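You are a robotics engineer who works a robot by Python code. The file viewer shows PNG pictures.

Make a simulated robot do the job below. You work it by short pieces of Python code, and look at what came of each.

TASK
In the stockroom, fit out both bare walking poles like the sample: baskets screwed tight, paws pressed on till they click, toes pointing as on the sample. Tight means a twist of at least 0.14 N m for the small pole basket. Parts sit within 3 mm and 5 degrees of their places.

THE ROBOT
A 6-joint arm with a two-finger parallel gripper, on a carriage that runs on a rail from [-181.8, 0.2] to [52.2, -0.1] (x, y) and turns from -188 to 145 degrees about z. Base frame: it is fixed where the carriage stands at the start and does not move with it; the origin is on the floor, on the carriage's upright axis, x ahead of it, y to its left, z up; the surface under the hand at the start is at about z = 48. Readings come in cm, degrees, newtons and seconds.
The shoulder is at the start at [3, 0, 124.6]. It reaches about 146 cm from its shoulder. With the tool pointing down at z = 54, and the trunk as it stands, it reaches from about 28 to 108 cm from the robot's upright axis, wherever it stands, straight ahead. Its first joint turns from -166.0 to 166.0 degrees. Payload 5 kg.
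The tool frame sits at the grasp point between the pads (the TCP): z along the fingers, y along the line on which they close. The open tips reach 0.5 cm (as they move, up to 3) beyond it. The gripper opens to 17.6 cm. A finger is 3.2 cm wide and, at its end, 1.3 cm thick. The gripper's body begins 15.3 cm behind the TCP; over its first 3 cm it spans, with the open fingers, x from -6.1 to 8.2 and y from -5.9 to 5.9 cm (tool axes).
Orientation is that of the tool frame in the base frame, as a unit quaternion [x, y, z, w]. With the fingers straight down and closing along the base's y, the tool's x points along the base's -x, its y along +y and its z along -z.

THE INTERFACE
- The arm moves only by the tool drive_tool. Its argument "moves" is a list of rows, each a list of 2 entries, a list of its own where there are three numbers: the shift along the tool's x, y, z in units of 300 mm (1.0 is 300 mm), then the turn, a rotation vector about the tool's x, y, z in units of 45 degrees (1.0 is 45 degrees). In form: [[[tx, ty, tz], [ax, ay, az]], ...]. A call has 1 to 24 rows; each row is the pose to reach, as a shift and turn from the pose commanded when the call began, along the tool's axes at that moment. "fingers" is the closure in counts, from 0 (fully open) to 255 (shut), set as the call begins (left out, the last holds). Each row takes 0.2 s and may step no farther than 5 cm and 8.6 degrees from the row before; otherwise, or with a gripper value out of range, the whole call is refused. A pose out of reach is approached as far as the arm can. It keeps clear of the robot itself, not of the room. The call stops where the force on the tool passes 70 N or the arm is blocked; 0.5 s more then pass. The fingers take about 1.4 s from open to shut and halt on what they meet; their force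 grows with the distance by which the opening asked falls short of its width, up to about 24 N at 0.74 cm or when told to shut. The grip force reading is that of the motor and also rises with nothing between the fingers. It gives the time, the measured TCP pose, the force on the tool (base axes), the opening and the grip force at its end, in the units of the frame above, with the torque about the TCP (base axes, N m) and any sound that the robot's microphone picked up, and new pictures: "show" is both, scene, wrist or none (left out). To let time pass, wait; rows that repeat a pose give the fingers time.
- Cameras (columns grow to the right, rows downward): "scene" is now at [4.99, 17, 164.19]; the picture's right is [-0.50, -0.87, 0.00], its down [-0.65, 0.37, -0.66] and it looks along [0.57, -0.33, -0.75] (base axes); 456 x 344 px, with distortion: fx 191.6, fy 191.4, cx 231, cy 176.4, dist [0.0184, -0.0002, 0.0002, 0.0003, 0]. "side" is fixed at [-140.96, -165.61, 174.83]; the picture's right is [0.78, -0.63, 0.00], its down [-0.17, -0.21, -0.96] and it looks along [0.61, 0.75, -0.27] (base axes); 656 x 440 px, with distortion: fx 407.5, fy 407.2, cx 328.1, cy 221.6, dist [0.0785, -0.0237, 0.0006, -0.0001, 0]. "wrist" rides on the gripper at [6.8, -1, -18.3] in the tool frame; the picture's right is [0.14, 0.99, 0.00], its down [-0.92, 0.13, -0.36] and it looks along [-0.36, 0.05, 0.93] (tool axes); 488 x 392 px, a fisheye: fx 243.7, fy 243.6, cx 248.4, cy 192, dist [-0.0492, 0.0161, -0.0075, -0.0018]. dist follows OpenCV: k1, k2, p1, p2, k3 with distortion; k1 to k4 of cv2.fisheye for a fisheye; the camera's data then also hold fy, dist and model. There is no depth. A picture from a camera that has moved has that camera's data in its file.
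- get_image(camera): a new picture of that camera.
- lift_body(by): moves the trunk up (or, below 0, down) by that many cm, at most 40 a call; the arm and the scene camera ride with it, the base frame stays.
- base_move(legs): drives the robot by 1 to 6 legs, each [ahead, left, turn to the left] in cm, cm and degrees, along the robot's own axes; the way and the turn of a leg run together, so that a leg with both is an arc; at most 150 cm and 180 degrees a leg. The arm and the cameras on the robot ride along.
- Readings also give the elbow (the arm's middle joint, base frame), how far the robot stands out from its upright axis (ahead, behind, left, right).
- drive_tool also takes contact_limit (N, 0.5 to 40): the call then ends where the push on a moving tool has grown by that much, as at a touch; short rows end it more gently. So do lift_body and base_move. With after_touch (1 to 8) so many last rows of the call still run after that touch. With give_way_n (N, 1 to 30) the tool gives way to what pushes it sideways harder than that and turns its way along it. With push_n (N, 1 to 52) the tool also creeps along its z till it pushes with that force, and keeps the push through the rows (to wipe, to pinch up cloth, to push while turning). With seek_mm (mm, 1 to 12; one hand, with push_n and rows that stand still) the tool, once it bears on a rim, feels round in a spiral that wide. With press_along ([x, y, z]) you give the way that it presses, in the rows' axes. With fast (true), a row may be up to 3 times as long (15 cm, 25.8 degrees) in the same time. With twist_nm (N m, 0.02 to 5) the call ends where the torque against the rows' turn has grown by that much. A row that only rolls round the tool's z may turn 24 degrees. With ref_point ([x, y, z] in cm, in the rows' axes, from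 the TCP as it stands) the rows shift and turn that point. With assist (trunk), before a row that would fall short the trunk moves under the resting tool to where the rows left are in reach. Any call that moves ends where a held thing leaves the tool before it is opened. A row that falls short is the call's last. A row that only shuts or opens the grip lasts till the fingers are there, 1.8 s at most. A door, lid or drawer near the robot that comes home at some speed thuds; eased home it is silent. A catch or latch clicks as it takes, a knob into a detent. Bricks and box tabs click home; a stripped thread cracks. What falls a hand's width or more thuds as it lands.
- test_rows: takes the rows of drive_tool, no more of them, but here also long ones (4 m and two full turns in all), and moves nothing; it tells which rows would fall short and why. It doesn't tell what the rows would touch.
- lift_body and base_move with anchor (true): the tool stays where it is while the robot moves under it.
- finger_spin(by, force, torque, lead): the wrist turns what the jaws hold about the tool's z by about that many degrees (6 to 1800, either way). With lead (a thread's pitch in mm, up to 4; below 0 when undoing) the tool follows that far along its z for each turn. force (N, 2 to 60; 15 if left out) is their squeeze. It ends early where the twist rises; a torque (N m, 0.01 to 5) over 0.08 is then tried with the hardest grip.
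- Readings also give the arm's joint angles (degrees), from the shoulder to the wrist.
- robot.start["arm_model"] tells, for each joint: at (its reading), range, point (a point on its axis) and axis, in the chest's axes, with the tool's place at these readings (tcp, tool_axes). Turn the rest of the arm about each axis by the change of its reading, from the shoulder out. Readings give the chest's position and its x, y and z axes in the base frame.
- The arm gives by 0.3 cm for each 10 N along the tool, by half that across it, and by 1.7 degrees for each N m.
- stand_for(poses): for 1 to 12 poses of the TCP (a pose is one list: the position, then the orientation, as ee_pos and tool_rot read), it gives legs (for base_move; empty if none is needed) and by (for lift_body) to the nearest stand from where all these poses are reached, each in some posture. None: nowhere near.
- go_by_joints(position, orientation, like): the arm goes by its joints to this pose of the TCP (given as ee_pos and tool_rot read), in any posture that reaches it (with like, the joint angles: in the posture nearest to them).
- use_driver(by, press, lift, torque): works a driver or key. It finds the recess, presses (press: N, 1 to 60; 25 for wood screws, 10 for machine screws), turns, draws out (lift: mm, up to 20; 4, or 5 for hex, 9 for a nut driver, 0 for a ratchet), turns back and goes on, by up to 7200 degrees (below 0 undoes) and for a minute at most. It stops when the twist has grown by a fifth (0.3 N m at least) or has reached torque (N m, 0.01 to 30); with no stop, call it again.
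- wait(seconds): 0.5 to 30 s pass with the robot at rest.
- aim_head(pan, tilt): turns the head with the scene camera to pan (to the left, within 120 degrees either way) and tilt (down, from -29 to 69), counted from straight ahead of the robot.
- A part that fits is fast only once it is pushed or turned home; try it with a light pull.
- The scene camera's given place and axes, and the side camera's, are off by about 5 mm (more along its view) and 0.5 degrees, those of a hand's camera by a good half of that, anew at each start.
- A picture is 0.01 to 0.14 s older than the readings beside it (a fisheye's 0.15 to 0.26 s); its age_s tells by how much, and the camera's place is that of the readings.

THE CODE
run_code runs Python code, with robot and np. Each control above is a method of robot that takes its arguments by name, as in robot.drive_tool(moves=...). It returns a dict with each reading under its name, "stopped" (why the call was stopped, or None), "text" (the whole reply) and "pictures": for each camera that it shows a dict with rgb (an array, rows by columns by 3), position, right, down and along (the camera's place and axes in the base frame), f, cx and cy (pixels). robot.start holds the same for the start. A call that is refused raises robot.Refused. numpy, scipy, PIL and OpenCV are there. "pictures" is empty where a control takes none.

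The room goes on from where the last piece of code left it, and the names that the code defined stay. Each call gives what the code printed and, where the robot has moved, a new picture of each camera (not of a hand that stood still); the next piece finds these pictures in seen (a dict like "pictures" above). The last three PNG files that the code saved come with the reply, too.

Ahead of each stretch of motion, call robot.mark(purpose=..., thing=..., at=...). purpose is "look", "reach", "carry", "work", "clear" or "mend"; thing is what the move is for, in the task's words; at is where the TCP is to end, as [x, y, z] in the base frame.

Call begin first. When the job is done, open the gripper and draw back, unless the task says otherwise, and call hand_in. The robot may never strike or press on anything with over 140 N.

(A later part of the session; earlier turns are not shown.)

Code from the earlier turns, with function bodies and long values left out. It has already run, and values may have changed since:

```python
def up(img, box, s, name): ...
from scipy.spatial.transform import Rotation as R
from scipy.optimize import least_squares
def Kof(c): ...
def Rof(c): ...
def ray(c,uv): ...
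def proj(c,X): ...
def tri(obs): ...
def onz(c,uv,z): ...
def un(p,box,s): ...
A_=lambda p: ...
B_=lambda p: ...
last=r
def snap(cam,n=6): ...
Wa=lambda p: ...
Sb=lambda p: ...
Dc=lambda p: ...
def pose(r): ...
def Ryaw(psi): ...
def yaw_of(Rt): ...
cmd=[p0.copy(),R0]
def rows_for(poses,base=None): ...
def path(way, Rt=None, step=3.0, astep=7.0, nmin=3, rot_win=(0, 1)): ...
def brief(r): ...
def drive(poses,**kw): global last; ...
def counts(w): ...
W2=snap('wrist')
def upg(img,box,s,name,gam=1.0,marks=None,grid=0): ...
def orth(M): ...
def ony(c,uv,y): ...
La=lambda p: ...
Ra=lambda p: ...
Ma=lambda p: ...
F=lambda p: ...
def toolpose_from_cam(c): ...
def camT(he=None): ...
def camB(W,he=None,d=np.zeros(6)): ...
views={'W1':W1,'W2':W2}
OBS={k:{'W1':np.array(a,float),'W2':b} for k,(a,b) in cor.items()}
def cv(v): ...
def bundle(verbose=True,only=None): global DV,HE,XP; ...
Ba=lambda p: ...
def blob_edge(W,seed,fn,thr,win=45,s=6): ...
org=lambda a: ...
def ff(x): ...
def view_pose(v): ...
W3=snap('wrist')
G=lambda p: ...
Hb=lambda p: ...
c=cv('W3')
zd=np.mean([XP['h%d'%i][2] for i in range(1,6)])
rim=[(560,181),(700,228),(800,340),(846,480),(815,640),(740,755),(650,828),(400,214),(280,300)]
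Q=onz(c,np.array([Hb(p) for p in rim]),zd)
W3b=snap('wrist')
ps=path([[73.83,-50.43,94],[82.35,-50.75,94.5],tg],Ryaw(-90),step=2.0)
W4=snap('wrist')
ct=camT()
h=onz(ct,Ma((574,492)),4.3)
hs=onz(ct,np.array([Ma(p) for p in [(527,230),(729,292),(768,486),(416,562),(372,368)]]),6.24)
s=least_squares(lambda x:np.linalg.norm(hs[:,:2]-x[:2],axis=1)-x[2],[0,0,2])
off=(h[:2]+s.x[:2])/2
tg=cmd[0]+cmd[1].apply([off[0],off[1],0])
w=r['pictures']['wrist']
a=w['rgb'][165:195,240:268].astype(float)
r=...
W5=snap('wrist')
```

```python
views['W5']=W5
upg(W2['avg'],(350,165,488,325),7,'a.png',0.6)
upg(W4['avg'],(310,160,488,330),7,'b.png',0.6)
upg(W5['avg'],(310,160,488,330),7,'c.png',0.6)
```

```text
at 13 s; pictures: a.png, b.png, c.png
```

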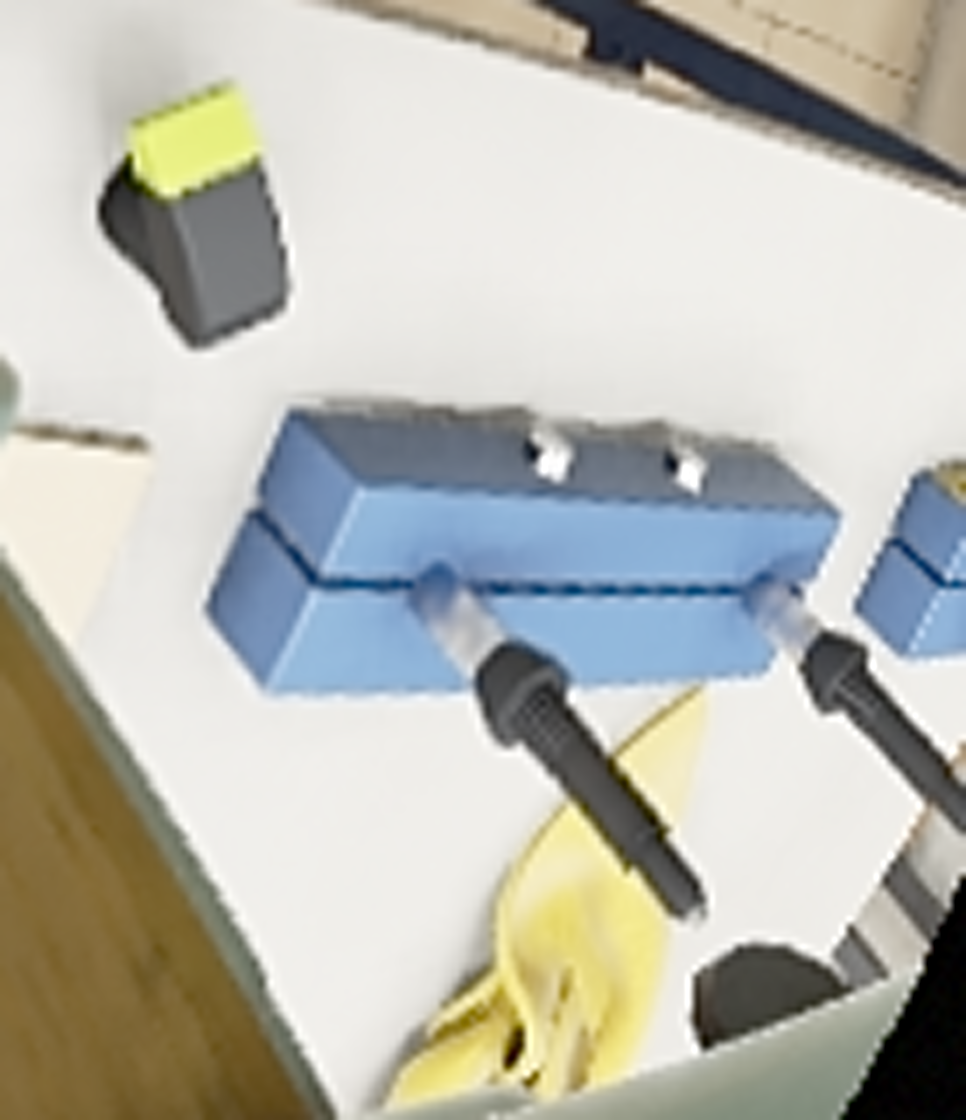

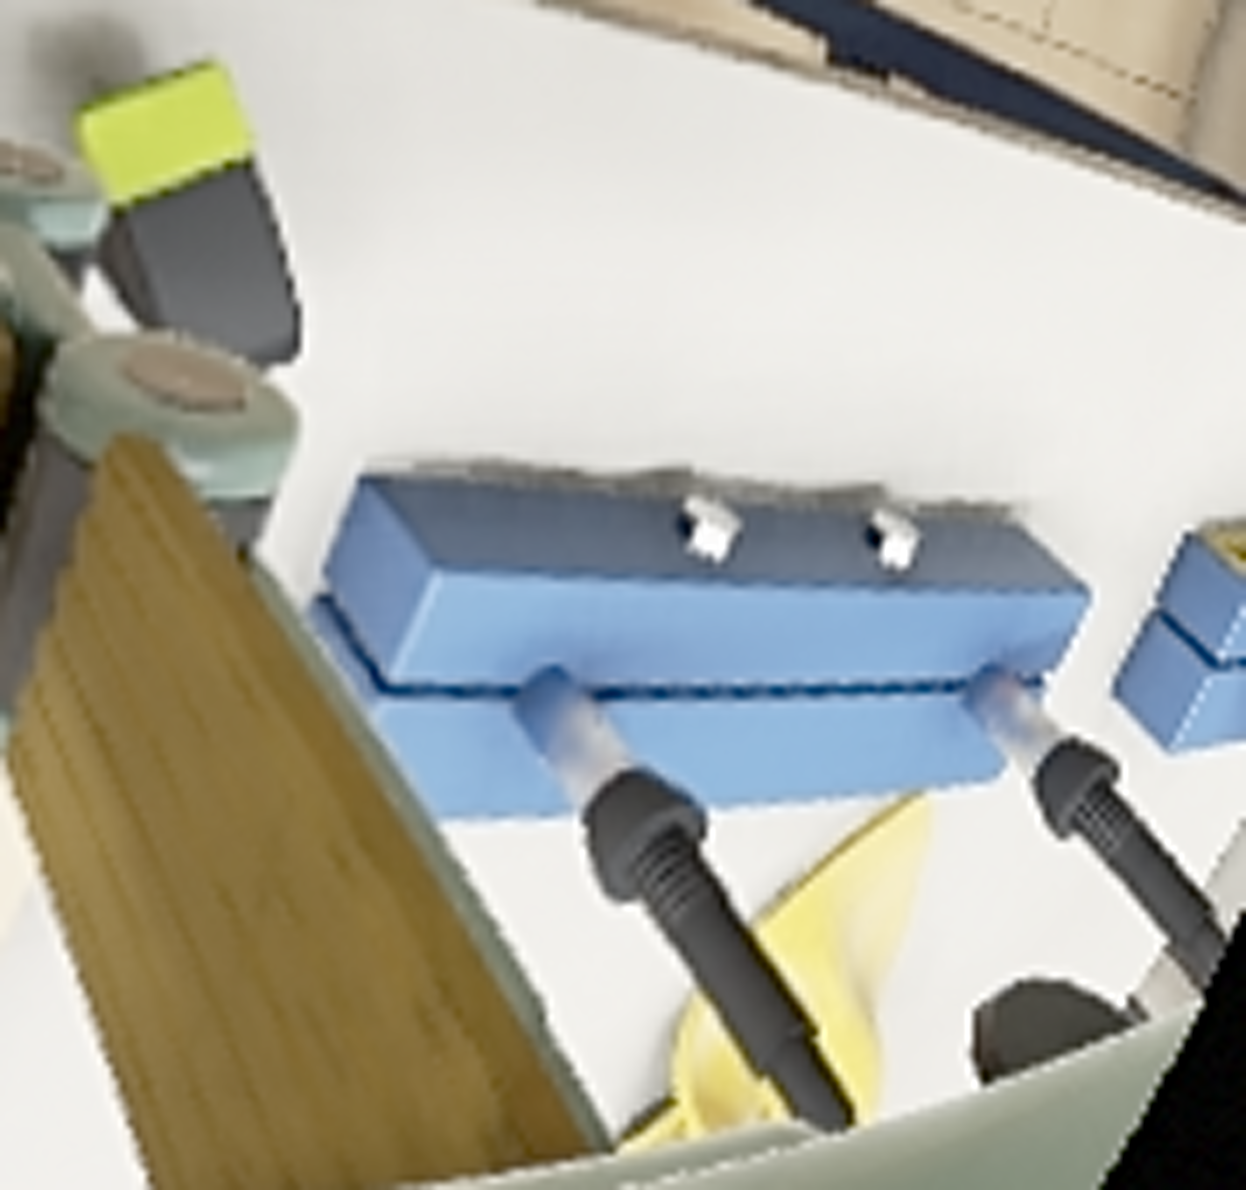

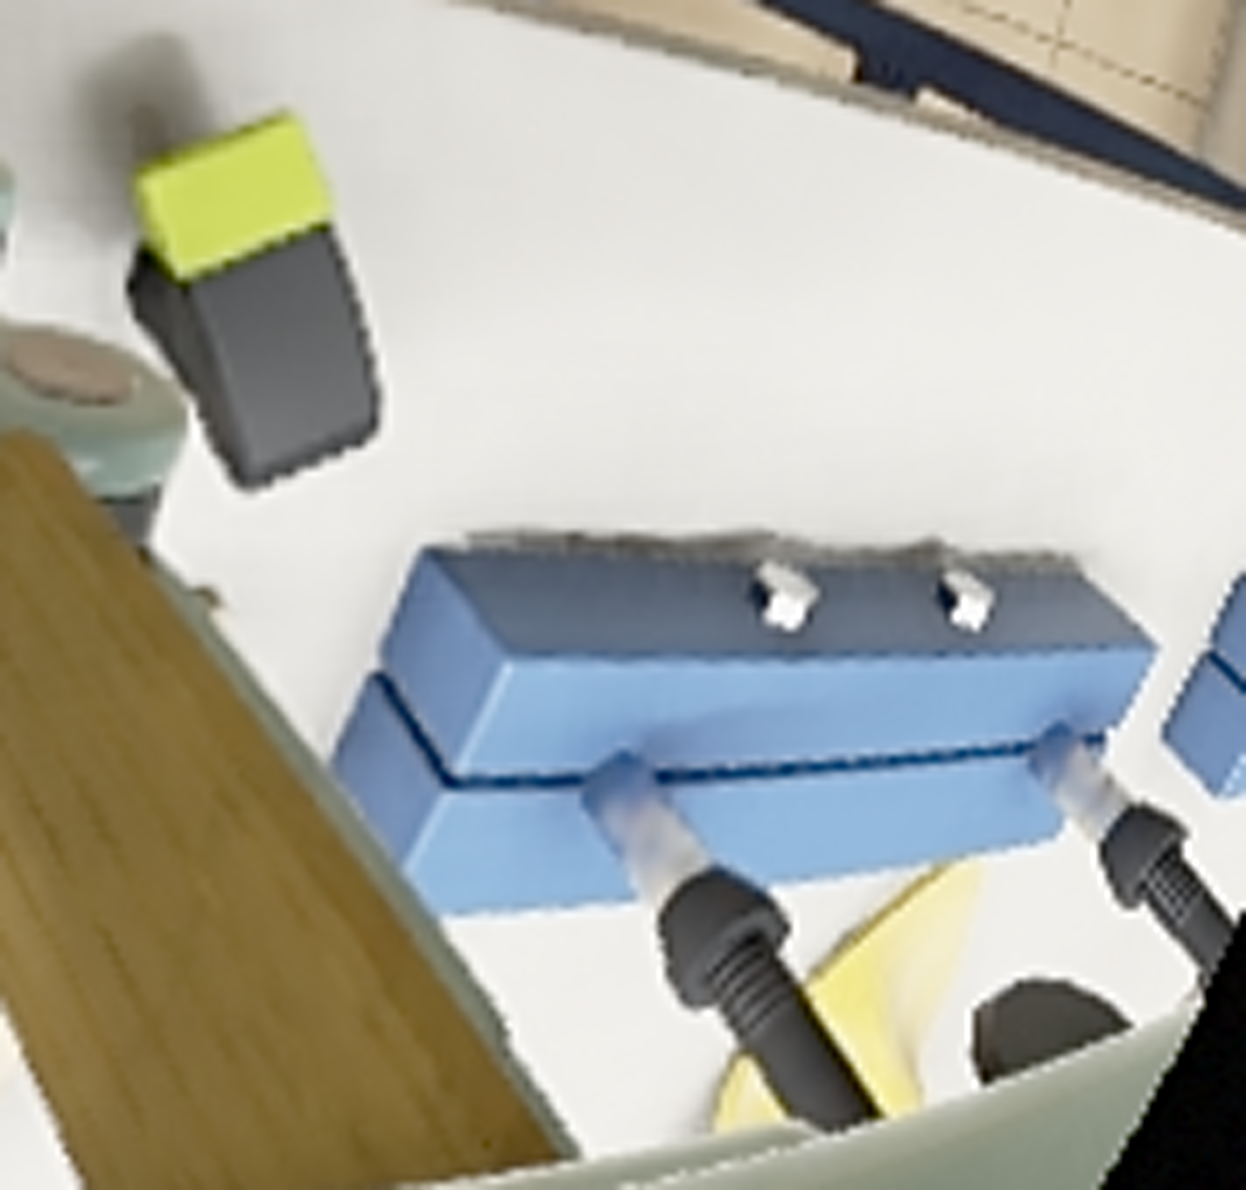

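```python
a2=lambda p:un(p,(350,165),7); a4=lambda p:un(p,(310,160),7)
def add(k,**kw): OBS.setdefault(k,{}).update({v:np.array(p,float) for v,p in kw.items()})
add('blkc2',W2=a2((360,486)),W4=a4((436,571)),W5=a4((508,660)))
add('blkc',W2=a2((267,694)))
add('blk3',W2=a2((290,408)),W4=a4((360,476)),W5=a4((423,547)),W3=G((1256,428)),W1=Wa((752,783)))
add('blk4',W2=a2((841,516)),W4=a4((1092,592)),W5=a4((1158,645)))
add('slot',W2=a2((315,581)),W4=a4((384,688)),W5=a4((450,781)),W3=G((1270,515)),W1=Wa((702,825)))
add('bolt',W2=a2((551,458)),W4=a4((712,534)),W5=a4((788,600)))
add('bolt2',W2=a2((689,470)),W4=a4((896,544)),W5=a4((970,603)))
add('p2a',W2=a2((231,82)),W4=a4((220,60)),W5=a4((292,110)),W3=G((1260,280)))
add('p2b',W2=a2((262,160)),W4=a4((254,158)),W5=a4((333,222)),W3=G((1273,319)))
add('p2c',W2=a2((166,200)),W4=a4((120,209)),W5=a4((186,283)),W3=G((1222,340)))
add('baseA',W2=a2((437,588)),W4=a4((549,694)),W5=a4((619,781)),W3=G((1323,515)))
add('baseB',W2=a2((766,592)),W4=a4((992,686)),W5=a4((1056,746)))
add('colA',W2=a2((530,703)),W4=a4((655,852)),W5=a4((736,955)))
add('colB',W2=a2((840,680)),W4=a4((1084,797)),W5=a4((1152,866)))
add('stepA',W2=a2((646,851)),W4=a4((787,1053)))
add('p2d',W2=a2((199,348)),W5=a4((248,490)),W3=G((1236,413)))
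bundle(only=('b1','tc','blk','slot','base','col','step','p2','h1'))
c=cv('W2'); d=ray(c,a2((700,917))); t=(XP['colA'][0]-c['position'][0])/d[0]; print('tip',c['position']+t*d)
upg(W4['avg'],(0,100,488,350),3,'a.png',0.8)
upg(W5['avg'],(0,100,488,350),3,'b.png',0.8)
```

```text
HE [-0.253 -0.229  0.62   0.002 -0.078  0.012] sd [0.067 0.075 0.089 0.173 0.187 0.126] hw 1.5710781467136432
W1 [-0.003 -0.011 -0.024 -0.043  0.132  0.004] {'cap1': (-0.2, 0.7), 'boardc': (0.1, -1.0), 'blkc2': (-0.1, 0.6)}
W2 [-0.039 -0.026  0.018 -0.225 -0.21   0.092] {'cap1': (-0.6, 0.0), 'boardc': (0.1, 0.6), 'post': (0.5, -0.2), 'p2c': (-0.8, -0.0)}
W3 [ 0.027  0.029  0.041  0.019 -0.014 -0.093] {'blkc2': (-0.0, 1.1), 'p2a': (-0.0, -0.5), 'baseA': (-0.1, -0.5)}
W4 [ 0.033 -0.054  0.013 -0.001  0.004 -0.066] {'p2c': (0.3, 0.5)}
W5 [-0.019  0.078 -0.058  0.034  0.075  0.041] {'blkc2': (-0.0, -0.5)}
w 17.6 tipz 0.44 [ 0.3 -0.1 -0.3  0.4  0.  -0.  -0.  -0.3]
w 4.52 tipz 2.98 [ 1.1  0.1 -0.1  0.1 -0.3 -0.1 -0.4  0.2]
b1 [ 73.817 -50.488  86.657] [0.055 0.063 0.193]
tc [ 58.017 -47.213  84.22 ] [0.092 0.07  0.162]
h1 [ 73.089 -48.748  84.676] [0.057 0.063 0.215]
blkc [ 96.952 -61.351  87.78 ] [0.152 0.114 0.195]
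blkc2 [ 96.667 -56.038  87.848] [0.13  0.095 0.187]
blk3 [ 96.547 -55.964  84.742] [0.131 0.097 0.21 ]
blk4 [118.554 -56.445  87.338] [1.617 0.524 0.884]
slot [ 96.665 -58.399  87.839] [0.125 0.104 0.183]
p2a [ 90.352 -48.616  87.496] [0.116 0.066 0.205]
p2b [ 90.857 -49.656  88.347] [0.118 0.072 0.199]
p2c [ 89.425 -50.886  87.678] [0.111 0.084 0.214]
baseA [ 99.6   -57.914  88.676] [0.258 0.177 0.266]
baseB [115.119 -58.641  87.776] [1.243 0.519 0.736]
colA [ 99.911 -58.21   92.61 ] [0.387 0.276 0.318]
colB [114.138 -58.439  92.398] [1.03  0.436 0.499]
stepA [100.084 -58.371  97.212] [0.495 0.338 0.309]
p2d [ 90.801 -53.246  88.429] [0.137 0.104 0.213]
tip [ 99.911 -58.205  99.357]
at 13 s; pictures: a.png, b.png
```

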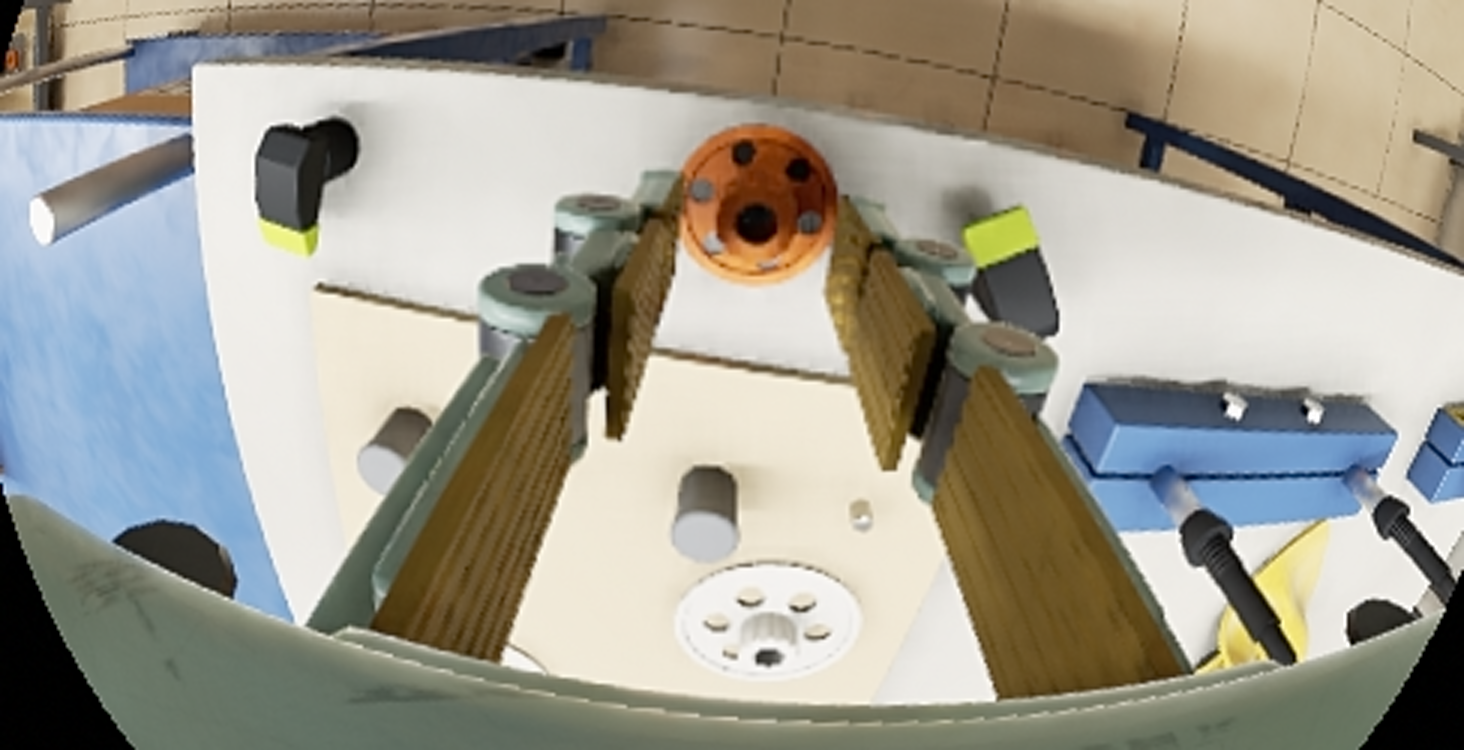

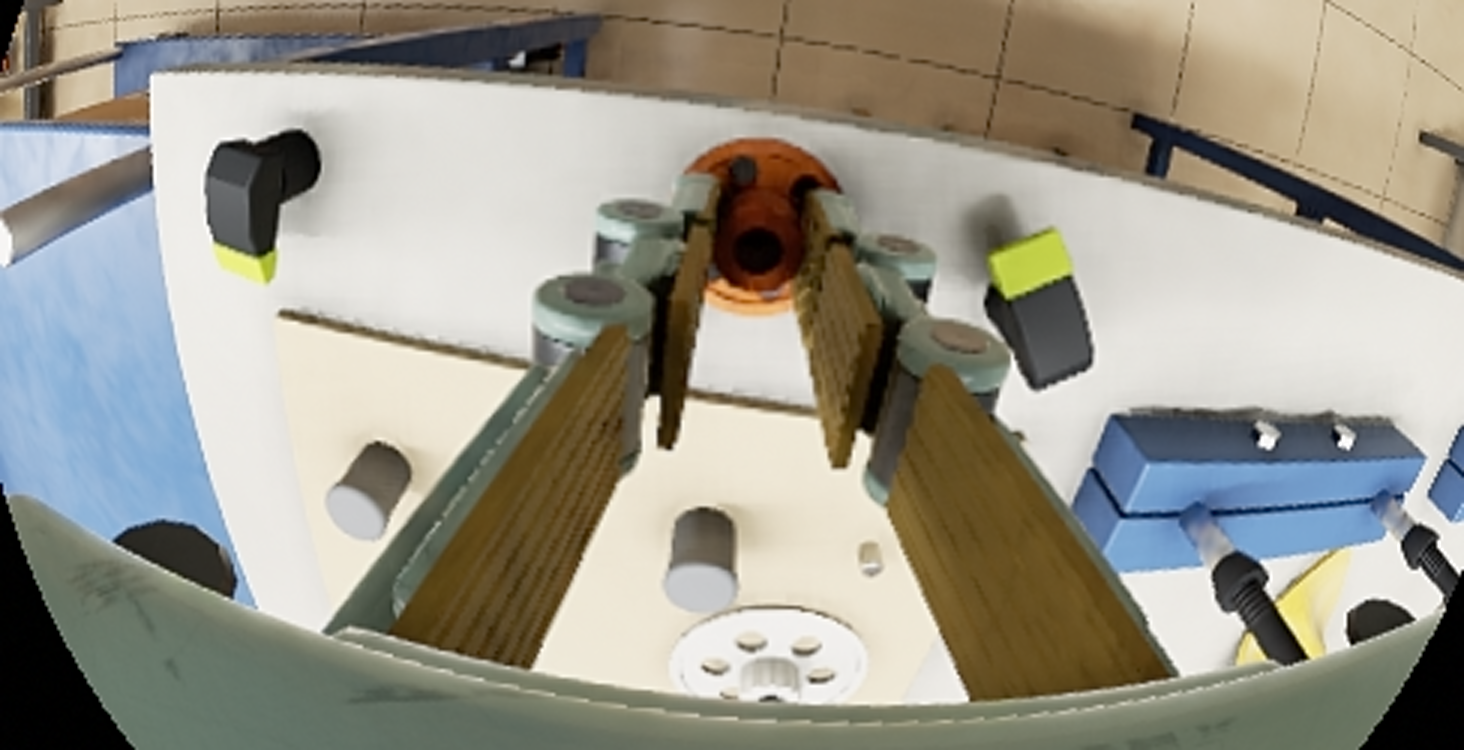

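```python
add('tc',W4=G((193,65)),W5=G((150,73)))
add('post',W4=G((42,221)))
add('cap2',W4=G((705,536)),W5=G((701,587)))
add('cap1',W5=G((356,511)))
add('w2',W4=G((768,657)))
add('board2',W1=Wa((898,118)),W4=G((314,291)),W5=G((277,319)))
tg=[98.8,-61.8,105.5]
ps=path([[82.4,-51,103],[89,-59,107],tg],step=3.2)
print(np.array([q for q,_ in ps]))
robot.mark(purpose="carry",thing="small pole basket",at=tg)
r=drive(ps)
def wview(name):
    W=snap('wrist'); W['r']=last; W['cmd']=[cmd[0].copy(),cmd[1]]; views[name]=W
    p,Rt=toolpose_from_cam(W); print(name,'cam-derived tcp',p,'z',Rt[:,2],'yaw %.2f'%yaw_of(R.from_matrix(Rt))); return W
W6=wview('W6')
upg(W6['avg'],(0,60,488,350),3,'a.png',0.8)
upg(W6['avg'],(200,85,330,215),9,'b.png',0.7)
```

```text
[[ 82.371 -50.84   88.911]
 [ 82.432 -50.926  90.529]
 [ 82.646 -51.192  92.937]
 [ 83.168 -51.788  95.87 ]
 [ 84.043 -52.708  98.629]
 [ 85.333 -53.948 101.08 ]
 [ 87.06  -55.443 103.078]
 [ 89.183 -57.059 104.523]
 [ 91.618 -58.645 105.403]
 [ 94.274 -60.071 105.772]
 [ 96.507 -61.033 105.752]
 [ 98.031 -61.568 105.607]
 [ 98.8   -61.8   105.5  ]]
t 16.1 pos [ 98.74 -61.67 105.48] yaw -90.0 zax [-0.003 -0.003 -1.   ] F [-0.7, 0.2, -0.1] T [-0.02, 0.0, 0.02] w 2.56 g 23.5 j7 36.0 stopped None
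   > joints allow a turn about the tool's z of: [130.0, -200.0]
W6 cam-derived tcp [ 98.689 -61.667 105.435] z [-0.001 -0.001 -1.   ] yaw -90.07
at 16 s; pictures: scene, wrist, side, a.png, b.png
```

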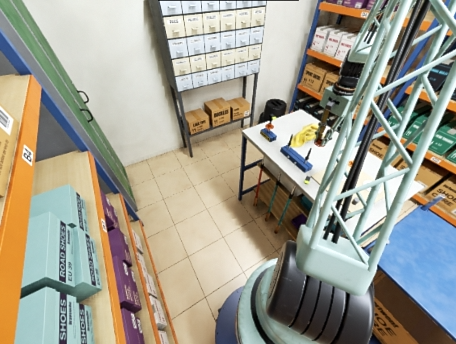

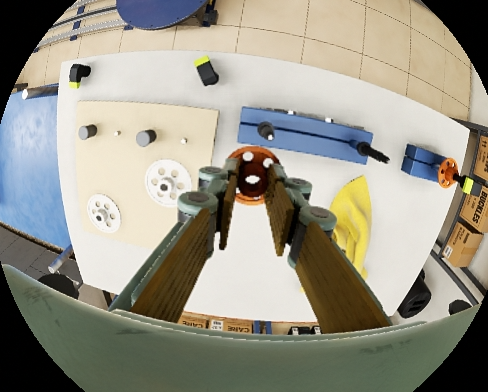

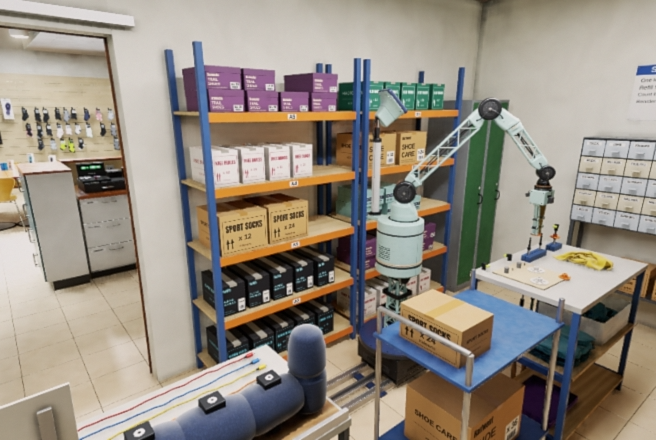

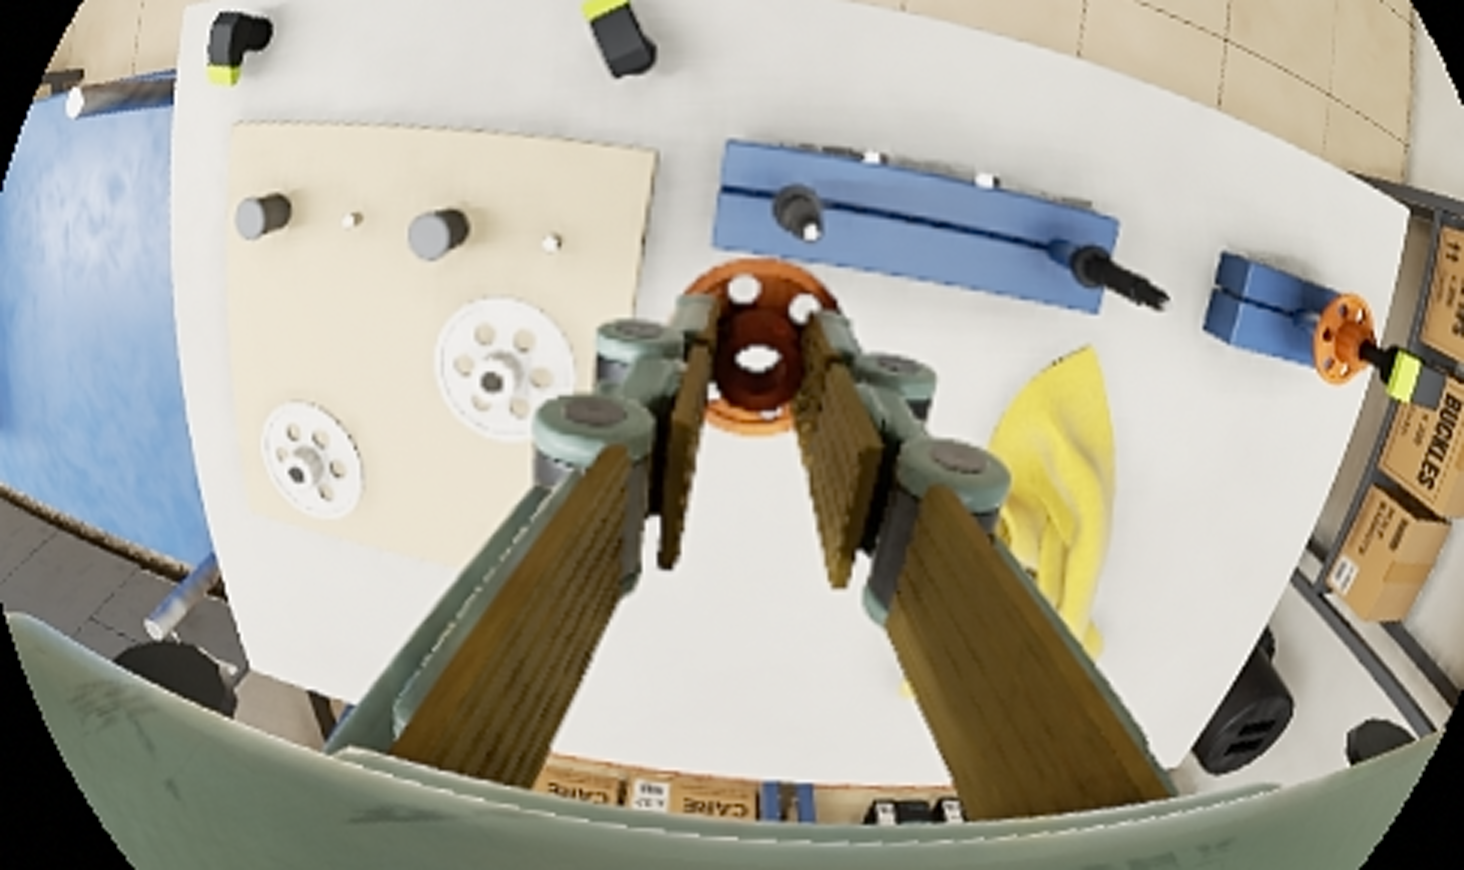

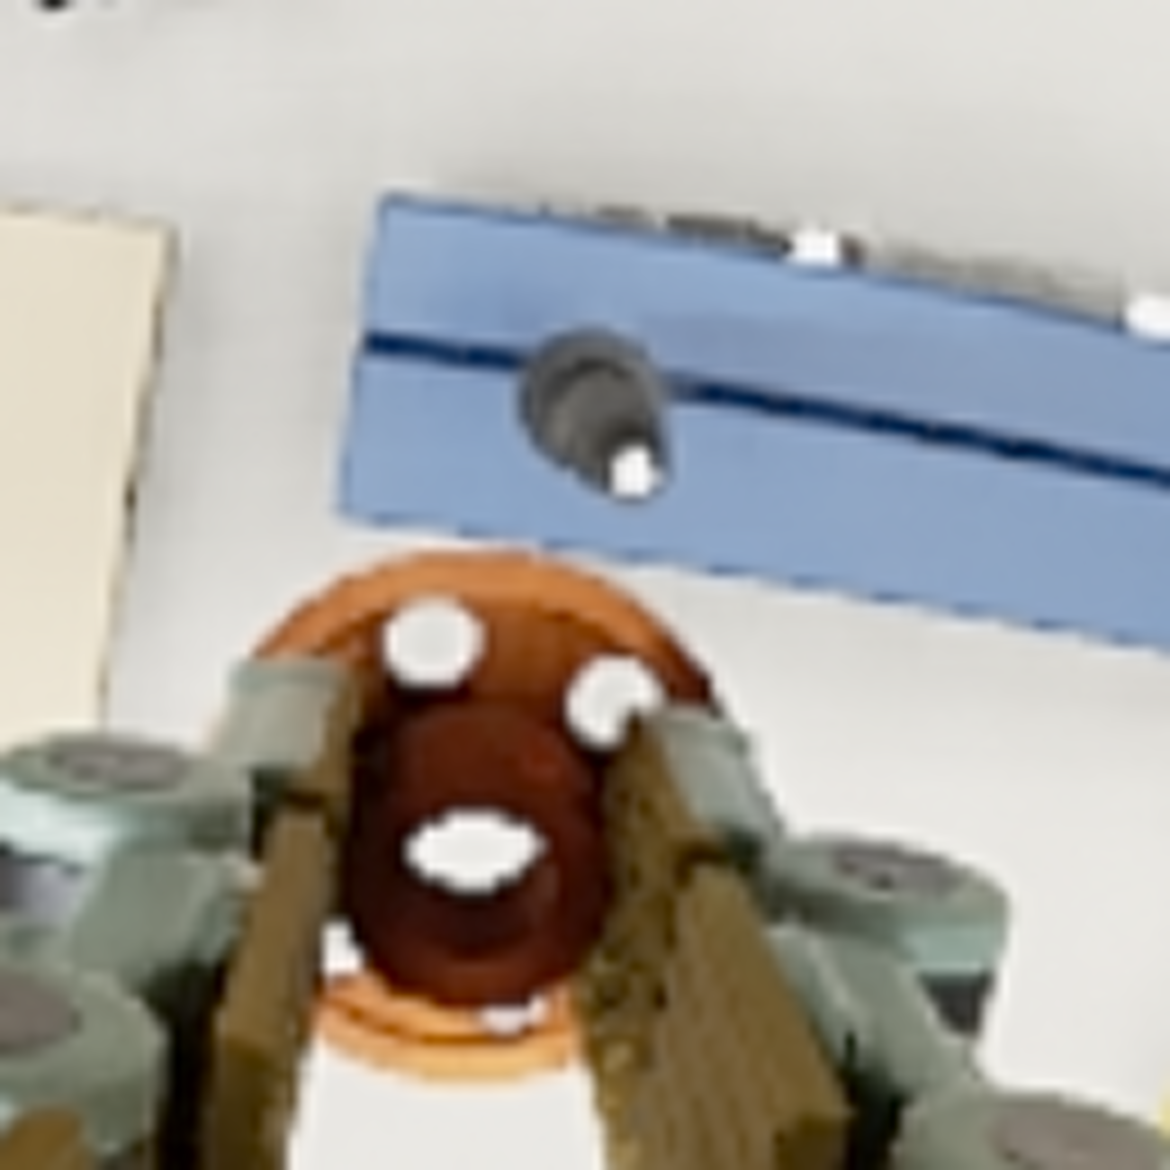

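```python
G6=lambda p:un(p,(0,60),3); b6=lambda p:un(p,(200,85),9)
add('blkc2',W6=b6((383,192))); add('blkc',W6=b6((336,515))); add('slot',W6=b6((362,342))); add('boardc',W6=b6((172,232)))
add('colA',W6=b6((592,398))); add('tipA',W6=b6((634,470)),W2=a2((700,917)))
add('blk4',W6=G6((1119,219))); add('w2',W6=G6((492,383))); add('cap2',W6=G6((429,236))); add('cap1',W6=G6((251,218))); add('board2',W6=G6((233,124))); add('post',W6=G6((75,102))); add('peg',W6=G6((348,220)))
add('colB',W6=G6((1092,267)))
OBS.pop('baseA');OBS.pop('baseB')
bundle(only=('b1','tc','blk','slot','base','col','step','p2','h1','tip','board'))
upg(W6['avg'],(345,130,488,215),10,'a.png',0.6)
upg(W6['avg'],(50,45,240,105),8,'b.png',0.6)
```

```text
HE [-0.23  -0.257  0.638 -0.055 -0.172 -0.056] sd [0.057 0.054 0.088 0.117 0.149 0.099] hw 1.5705072890854015
W1 [ 0.001 -0.004 -0.037 -0.038  0.15   0.028] {'cap1': (0.0, 0.6), 'boardc': (-0.6, -1.1), 'blkc': (0.8, -0.2), 'blkc2': (0.1, 0.5)}
W2 [-0.066 -0.025  0.034 -0.168 -0.222  0.129] {'cap1': (-0.8, -0.2), 'boardc': (0.3, 0.6), 'post': (0.5, -0.1), 'p2c': (-0.7, -0.0)}
W3 [ 0.002  0.028  0.072  0.017 -0.04  -0.055] {'cap1': (-0.0, -0.5), 'blkc2': (0.1, 0.9), 'p2a': (-0.0, -0.5)}
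W4 [ 0.051 -0.044  0.004 -0.025  0.013 -0.043] {'p2c': (0.3, 0.5)}
W5 [ 0.01   0.073 -0.106  0.046  0.005  0.053] {'cap1': (0.3, 0.5), 'blkc2': (0.1, -0.5)}
W6 [-0.007 -0.01   0.004 -0.026  0.105 -0.072] {'blkc': (0.5, -0.1), 'blkc2': (-0.2, 0.6)}
w 17.6 tipz 0.44 [ 0.3 -0.2 -0.4  0.3  0.   0.1 -0.1 -0.3]
w 4.52 tipz 2.96 [ 1.1  0.1 -0.1  0.1 -0.2 -0.1 -0.4  0.2]
b1 [ 73.796 -50.475  86.746] [0.055 0.058 0.172]
boardc [ 93.008 -57.026  85.149] [0.068 0.068 0.141]
tc [ 58.049 -47.24   84.339] [0.085 0.055 0.137]
h1 [ 73.069 -48.741  84.776] [0.057 0.059 0.189]
blkc [ 96.645 -61.147  88.084] [0.079 0.072 0.14 ]
blkc2 [ 96.605 -55.947  87.952] [0.065 0.063 0.127]
blk3 [ 96.512 -55.907  84.831] [0.111 0.082 0.17 ]
blk4 [117.459 -56.008  87.986] [0.153 0.094 0.177]
slot [ 96.623 -58.328  87.928] [0.06  0.062 0.123]
p2a [ 90.352 -48.6    87.507] [0.109 0.06  0.192]
p2b [ 90.853 -49.635  88.366] [0.109 0.065 0.183]
p2c [ 89.431 -50.872  87.688] [0.104 0.078 0.201]
colA [100.001 -58.227  92.569] [0.063 0.063 0.121]
colB [114.038 -58.345  92.479] [0.118 0.084 0.153]
stepA [100.244 -58.425  97.151] [0.467 0.316 0.29 ]
p2d [ 90.798 -53.222  88.454] [0.129 0.096 0.197]
board2 [ 65.261 -56.085  85.329] [0.065 0.058 0.128]
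tipA [100.018 -58.236  99.339] [0.06  0.06  0.131]
at 16 s; pictures: a.png, b.png
```

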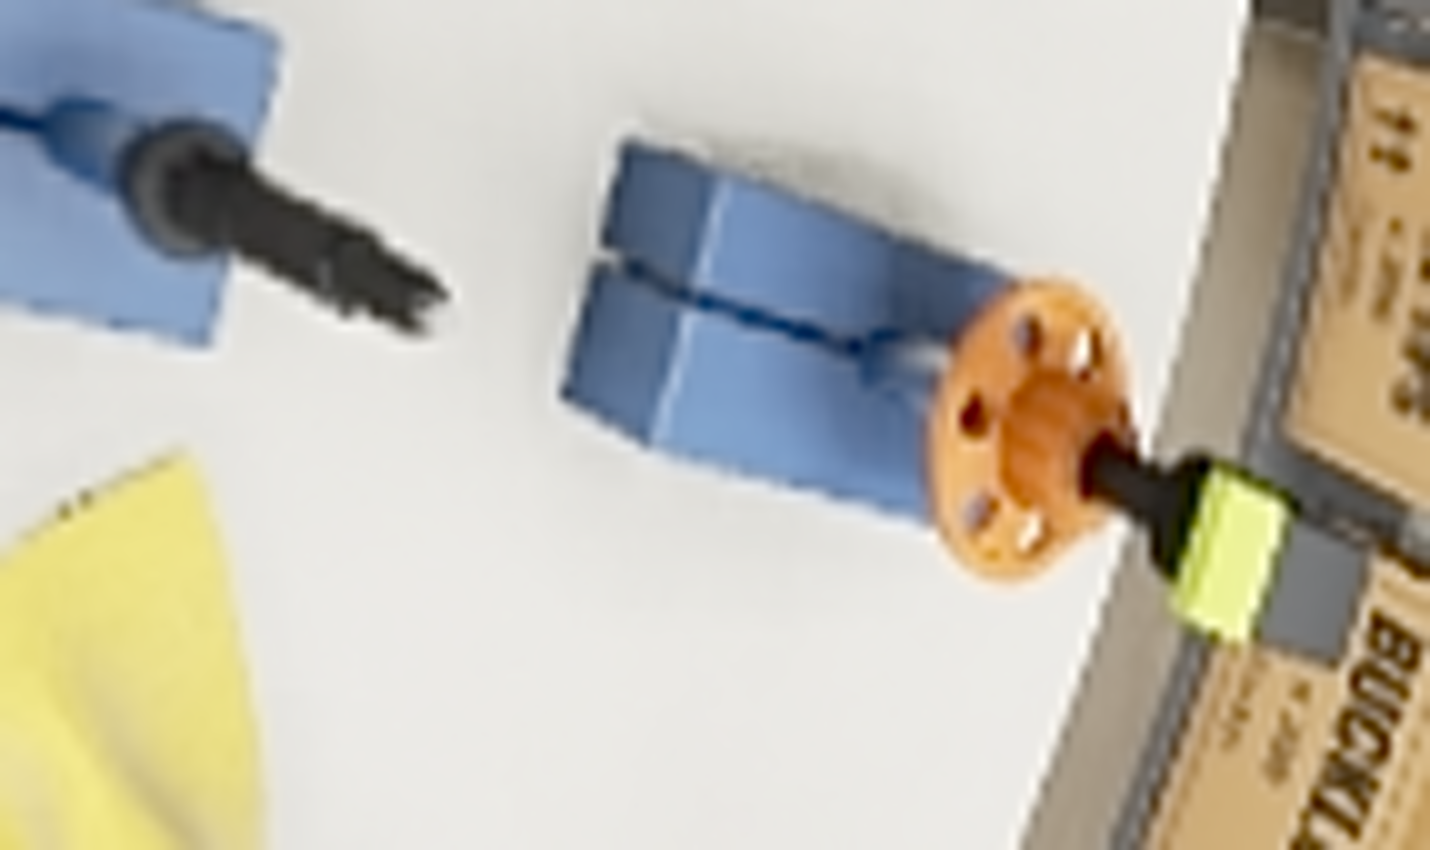

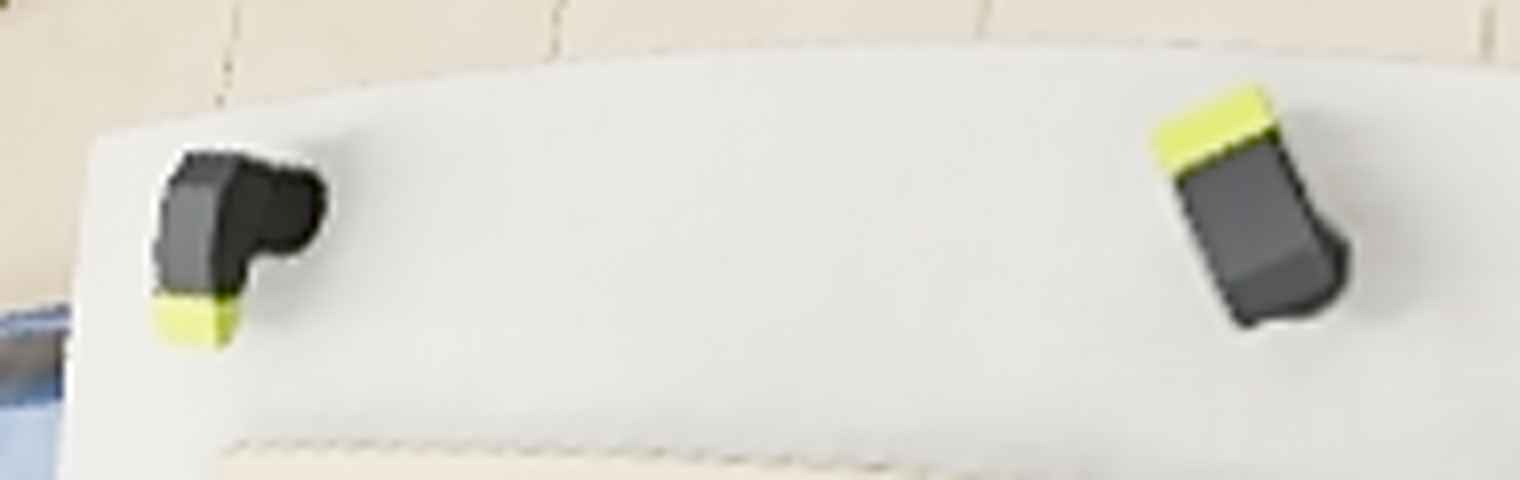

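```python
ct=camT()
h1=onz(ct,Ma((579,591)),1.55); h2=onz(ct,b6((473,850)),2.55); print(h1,h2)
pv,Rv=view_pose('W6'); print(pv,Rv.apply([0,0,1]))
hole=pv+Rv.apply((h1+h2)/2); dxy=(XP['tipA']+XP['colA'])[:2]/2-hole[:2]; print(dxy)
A_cmd=cmd[0][:2]+dxy; print(A_cmd)
robot.mark(purpose="carry",thing="small pole basket",at=[*A_cmd,97.2])
r=drive(path([[*A_cmd,105.3],[*A_cmd,103.7]],step=1.5))
r=drive(path([[*A_cmd,96.0]],step=0.7),contact_limit=4)
W7=wview('W7')
upg(W7['avg'],(200,130,310,240),10,'a.png',0.6,marks=proj(ct,np.array([[0,0,1.55],[0,0,cmd[0][2]-99.34]])))
```

```text
[-0.023  0.01   1.55 ] [0.021 0.013 2.55 ]
[ 98.682 -61.676 105.439] [-0.003 -0.001 -1.   ]
[1.321 3.448]
[100.121 -58.352]
t 17.3 pos [100.08 -58.16 103.77] yaw -90.0 zax [-0.001 -0.001 -1.   ] F [-0.1, -0.1, -0.7] T [-0.03, -0.02, -0.01] w 2.56 g 23.3 j7 38.5 stopped None
   > joints allow a turn about the tool's z of: [130.0, -210.0]
t 21.0 pos [100.1  -58.22  97.25] yaw -90.2 zax [-0.    -0.003 -1.   ] F [0.5, 0.3, -0.2] T [0.01, -0.03, 0.0] w 2.56 g 23.9 j7 38.2 stopped stopped in row 13: the force on the tool changed by as much as was asked; the commanded pose now lies on the row's line, as far along as the tool got
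   > joints allow a turn about the tool's z of: [130.0, -210.0]
   > stopped in row 13: the force on the tool changed by as much as was asked; the commanded pose now lies on the row's line, as far along as the tool got
W7 cam-derived tcp [100.107 -58.399  97.106] z [-0.    -0.001 -1.   ] yaw -90.04
at 21 s; pictures: scene, wrist, side, a.png
```

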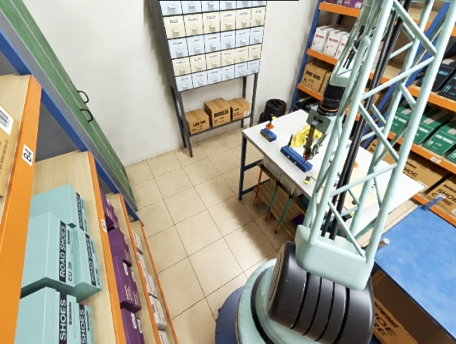

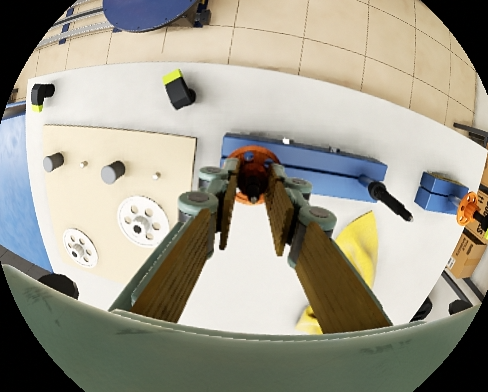

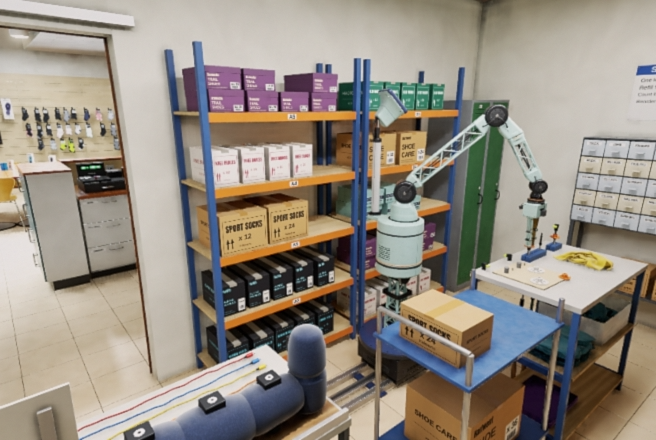

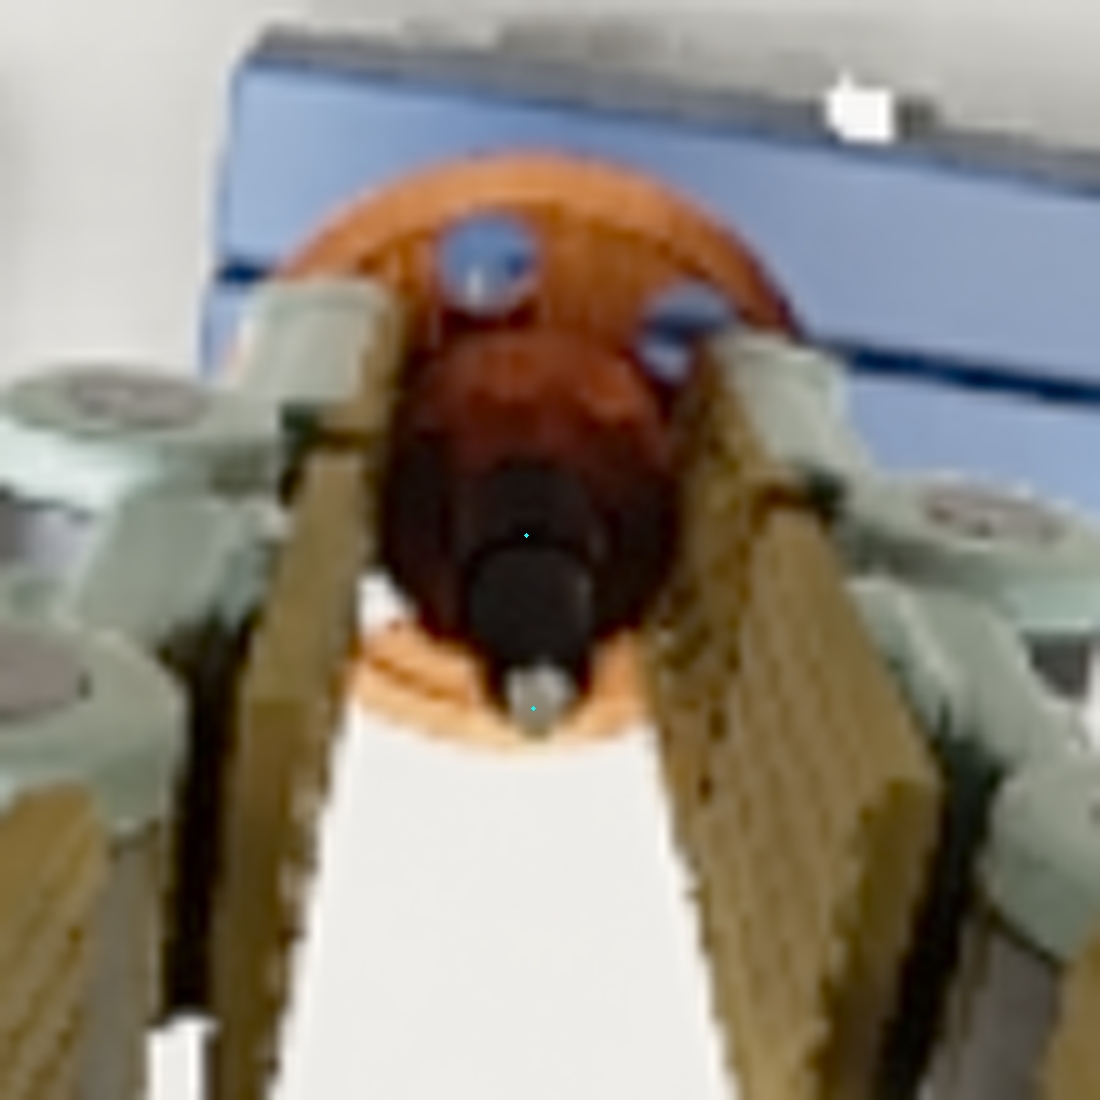

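```python
from scipy.ndimage import map_coordinates
zz=np.arange(92.2,94.4,0.03)
for v in('W5','W4'):
    c=cv(v); A=XP['colA'][:2]; d=c['position'][:2]-A; a0=np.arctan2(d[1],d[0]); pr=[]
    for da in np.linspace(-.6,.6,13):
        X=np.c_[np.full_like(zz,A[0]+.6*np.cos(a0+da)),np.full_like(zz,A[1]+.6*np.sin(a0+da)),zz]; uv=proj(c,X)
        pr.append(map_coordinates(views[v]['avg'].mean(2),[uv[:,1],uv[:,0]],order=3))
    pr=np.mean(pr,0); print(v,pr.round(0)); 
    print([round(zz[i],2) for i in range(1,len(zz)-1) if pr[i]<pr[i-1] and pr[i]<pr[i+1]])
upg(W5['avg'],(398,278,440,322),22,'a.png',0.5)
```

```text
W5 [29. 29. 29. 30. 32. 35. 38. 42. 44. 46. 47. 46. 45. 44. 43. 42. 40. 37.
 31. 24. 16. 12. 12. 17. 25. 34. 39. 39. 34. 26. 19. 15. 16. 23. 31. 39.
 43. 42. 37. 29. 23. 19. 20. 25. 33. 40. 44. 44. 40. 33. 27. 23. 23. 27.
 33. 40. 45. 46. 43. 37. 30. 25. 24. 28. 34. 40. 44. 43. 41. 38. 35. 33.
 31. 30.]
[np.float64(92.23), np.float64(92.83), np.float64(93.13), np.float64(93.43), np.float64(93.76), np.float64(94.06)]
W4 [33. 34. 35. 37. 39. 42. 44. 46. 48. 48. 48. 48. 47. 47. 46. 45. 42. 38.
 33. 28. 23. 19. 19. 21. 25. 30. 33. 33. 31. 27. 22. 19. 19. 23. 29. 35.
 39. 40. 36. 31. 24. 20. 19. 23. 29. 35. 40. 41. 38. 34. 29. 26. 25. 28.
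 33. 38. 42. 43. 41. 36. 32. 29. 29. 31. 36. 40. 42. 42. 40. 38. 35. 33.
 32. 31.]
[np.float64(92.86), np.float64(93.13), np.float64(93.46), np.float64(93.76), np.float64(94.06)]
at 21 s; pictures: a.png
```

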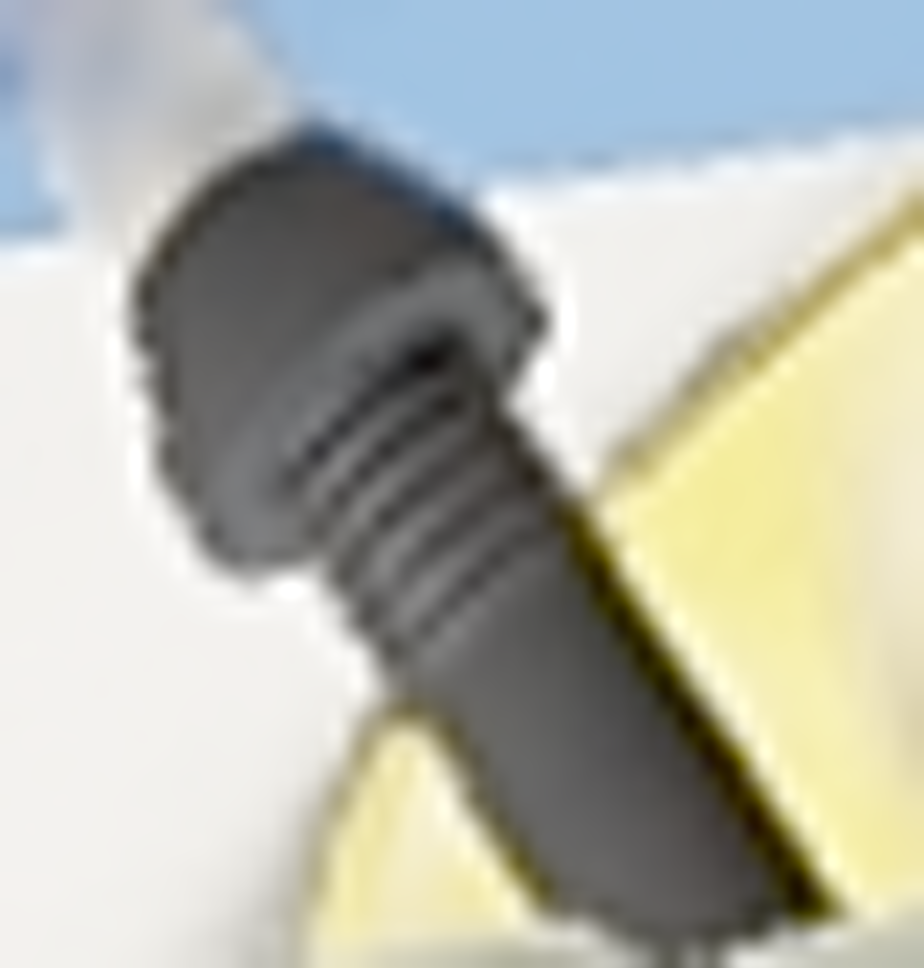

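```python
def roll_rows(deg,dz=0,per=21):
    n=int(np.ceil(abs(deg)/per)); p,Q=cmd
    return [(p+Q.apply([0,0,dz*(i+1)/n]),Q*R.from_euler('z',deg*(i+1)/n,degrees=True)) for i in range(n)]
cmd[0]=np.array([*A_cmd,97.2]); cmd[1]=Ryaw(-90)
robot.mark(purpose="work",thing="small pole basket",at=[*A_cmd,96.3])
r=drive(roll_rows(120,per=20),push_n=4,twist_nm=0.12)
W8=wview('W8'); views.pop('W8')
upg(W8['avg'],(200,130,310,240),10,'a.png',0.6,marks=proj(ct,np.array([[0,0,1.55],[0,0,cmd[0][2]-99.34]])))
```

```text
t 23.4 pos [ 99.97 -58.11  97.02] yaw 150.1 zax [-0.004  0.001 -1.   ] F [-0.3, 10.0, 3.8] T [-0.01, 0.01, 0.03] w 2.56 g 23.2 j7 158.0 stopped None
   > joints allow a turn about the tool's z of: [10.0, -330.0]
W8 cam-derived tcp [ 99.774 -58.229  96.915] z [-0.002  0.004 -1.   ] yaw 149.87
at 23 s; pictures: scene, wrist, side, a.png
```

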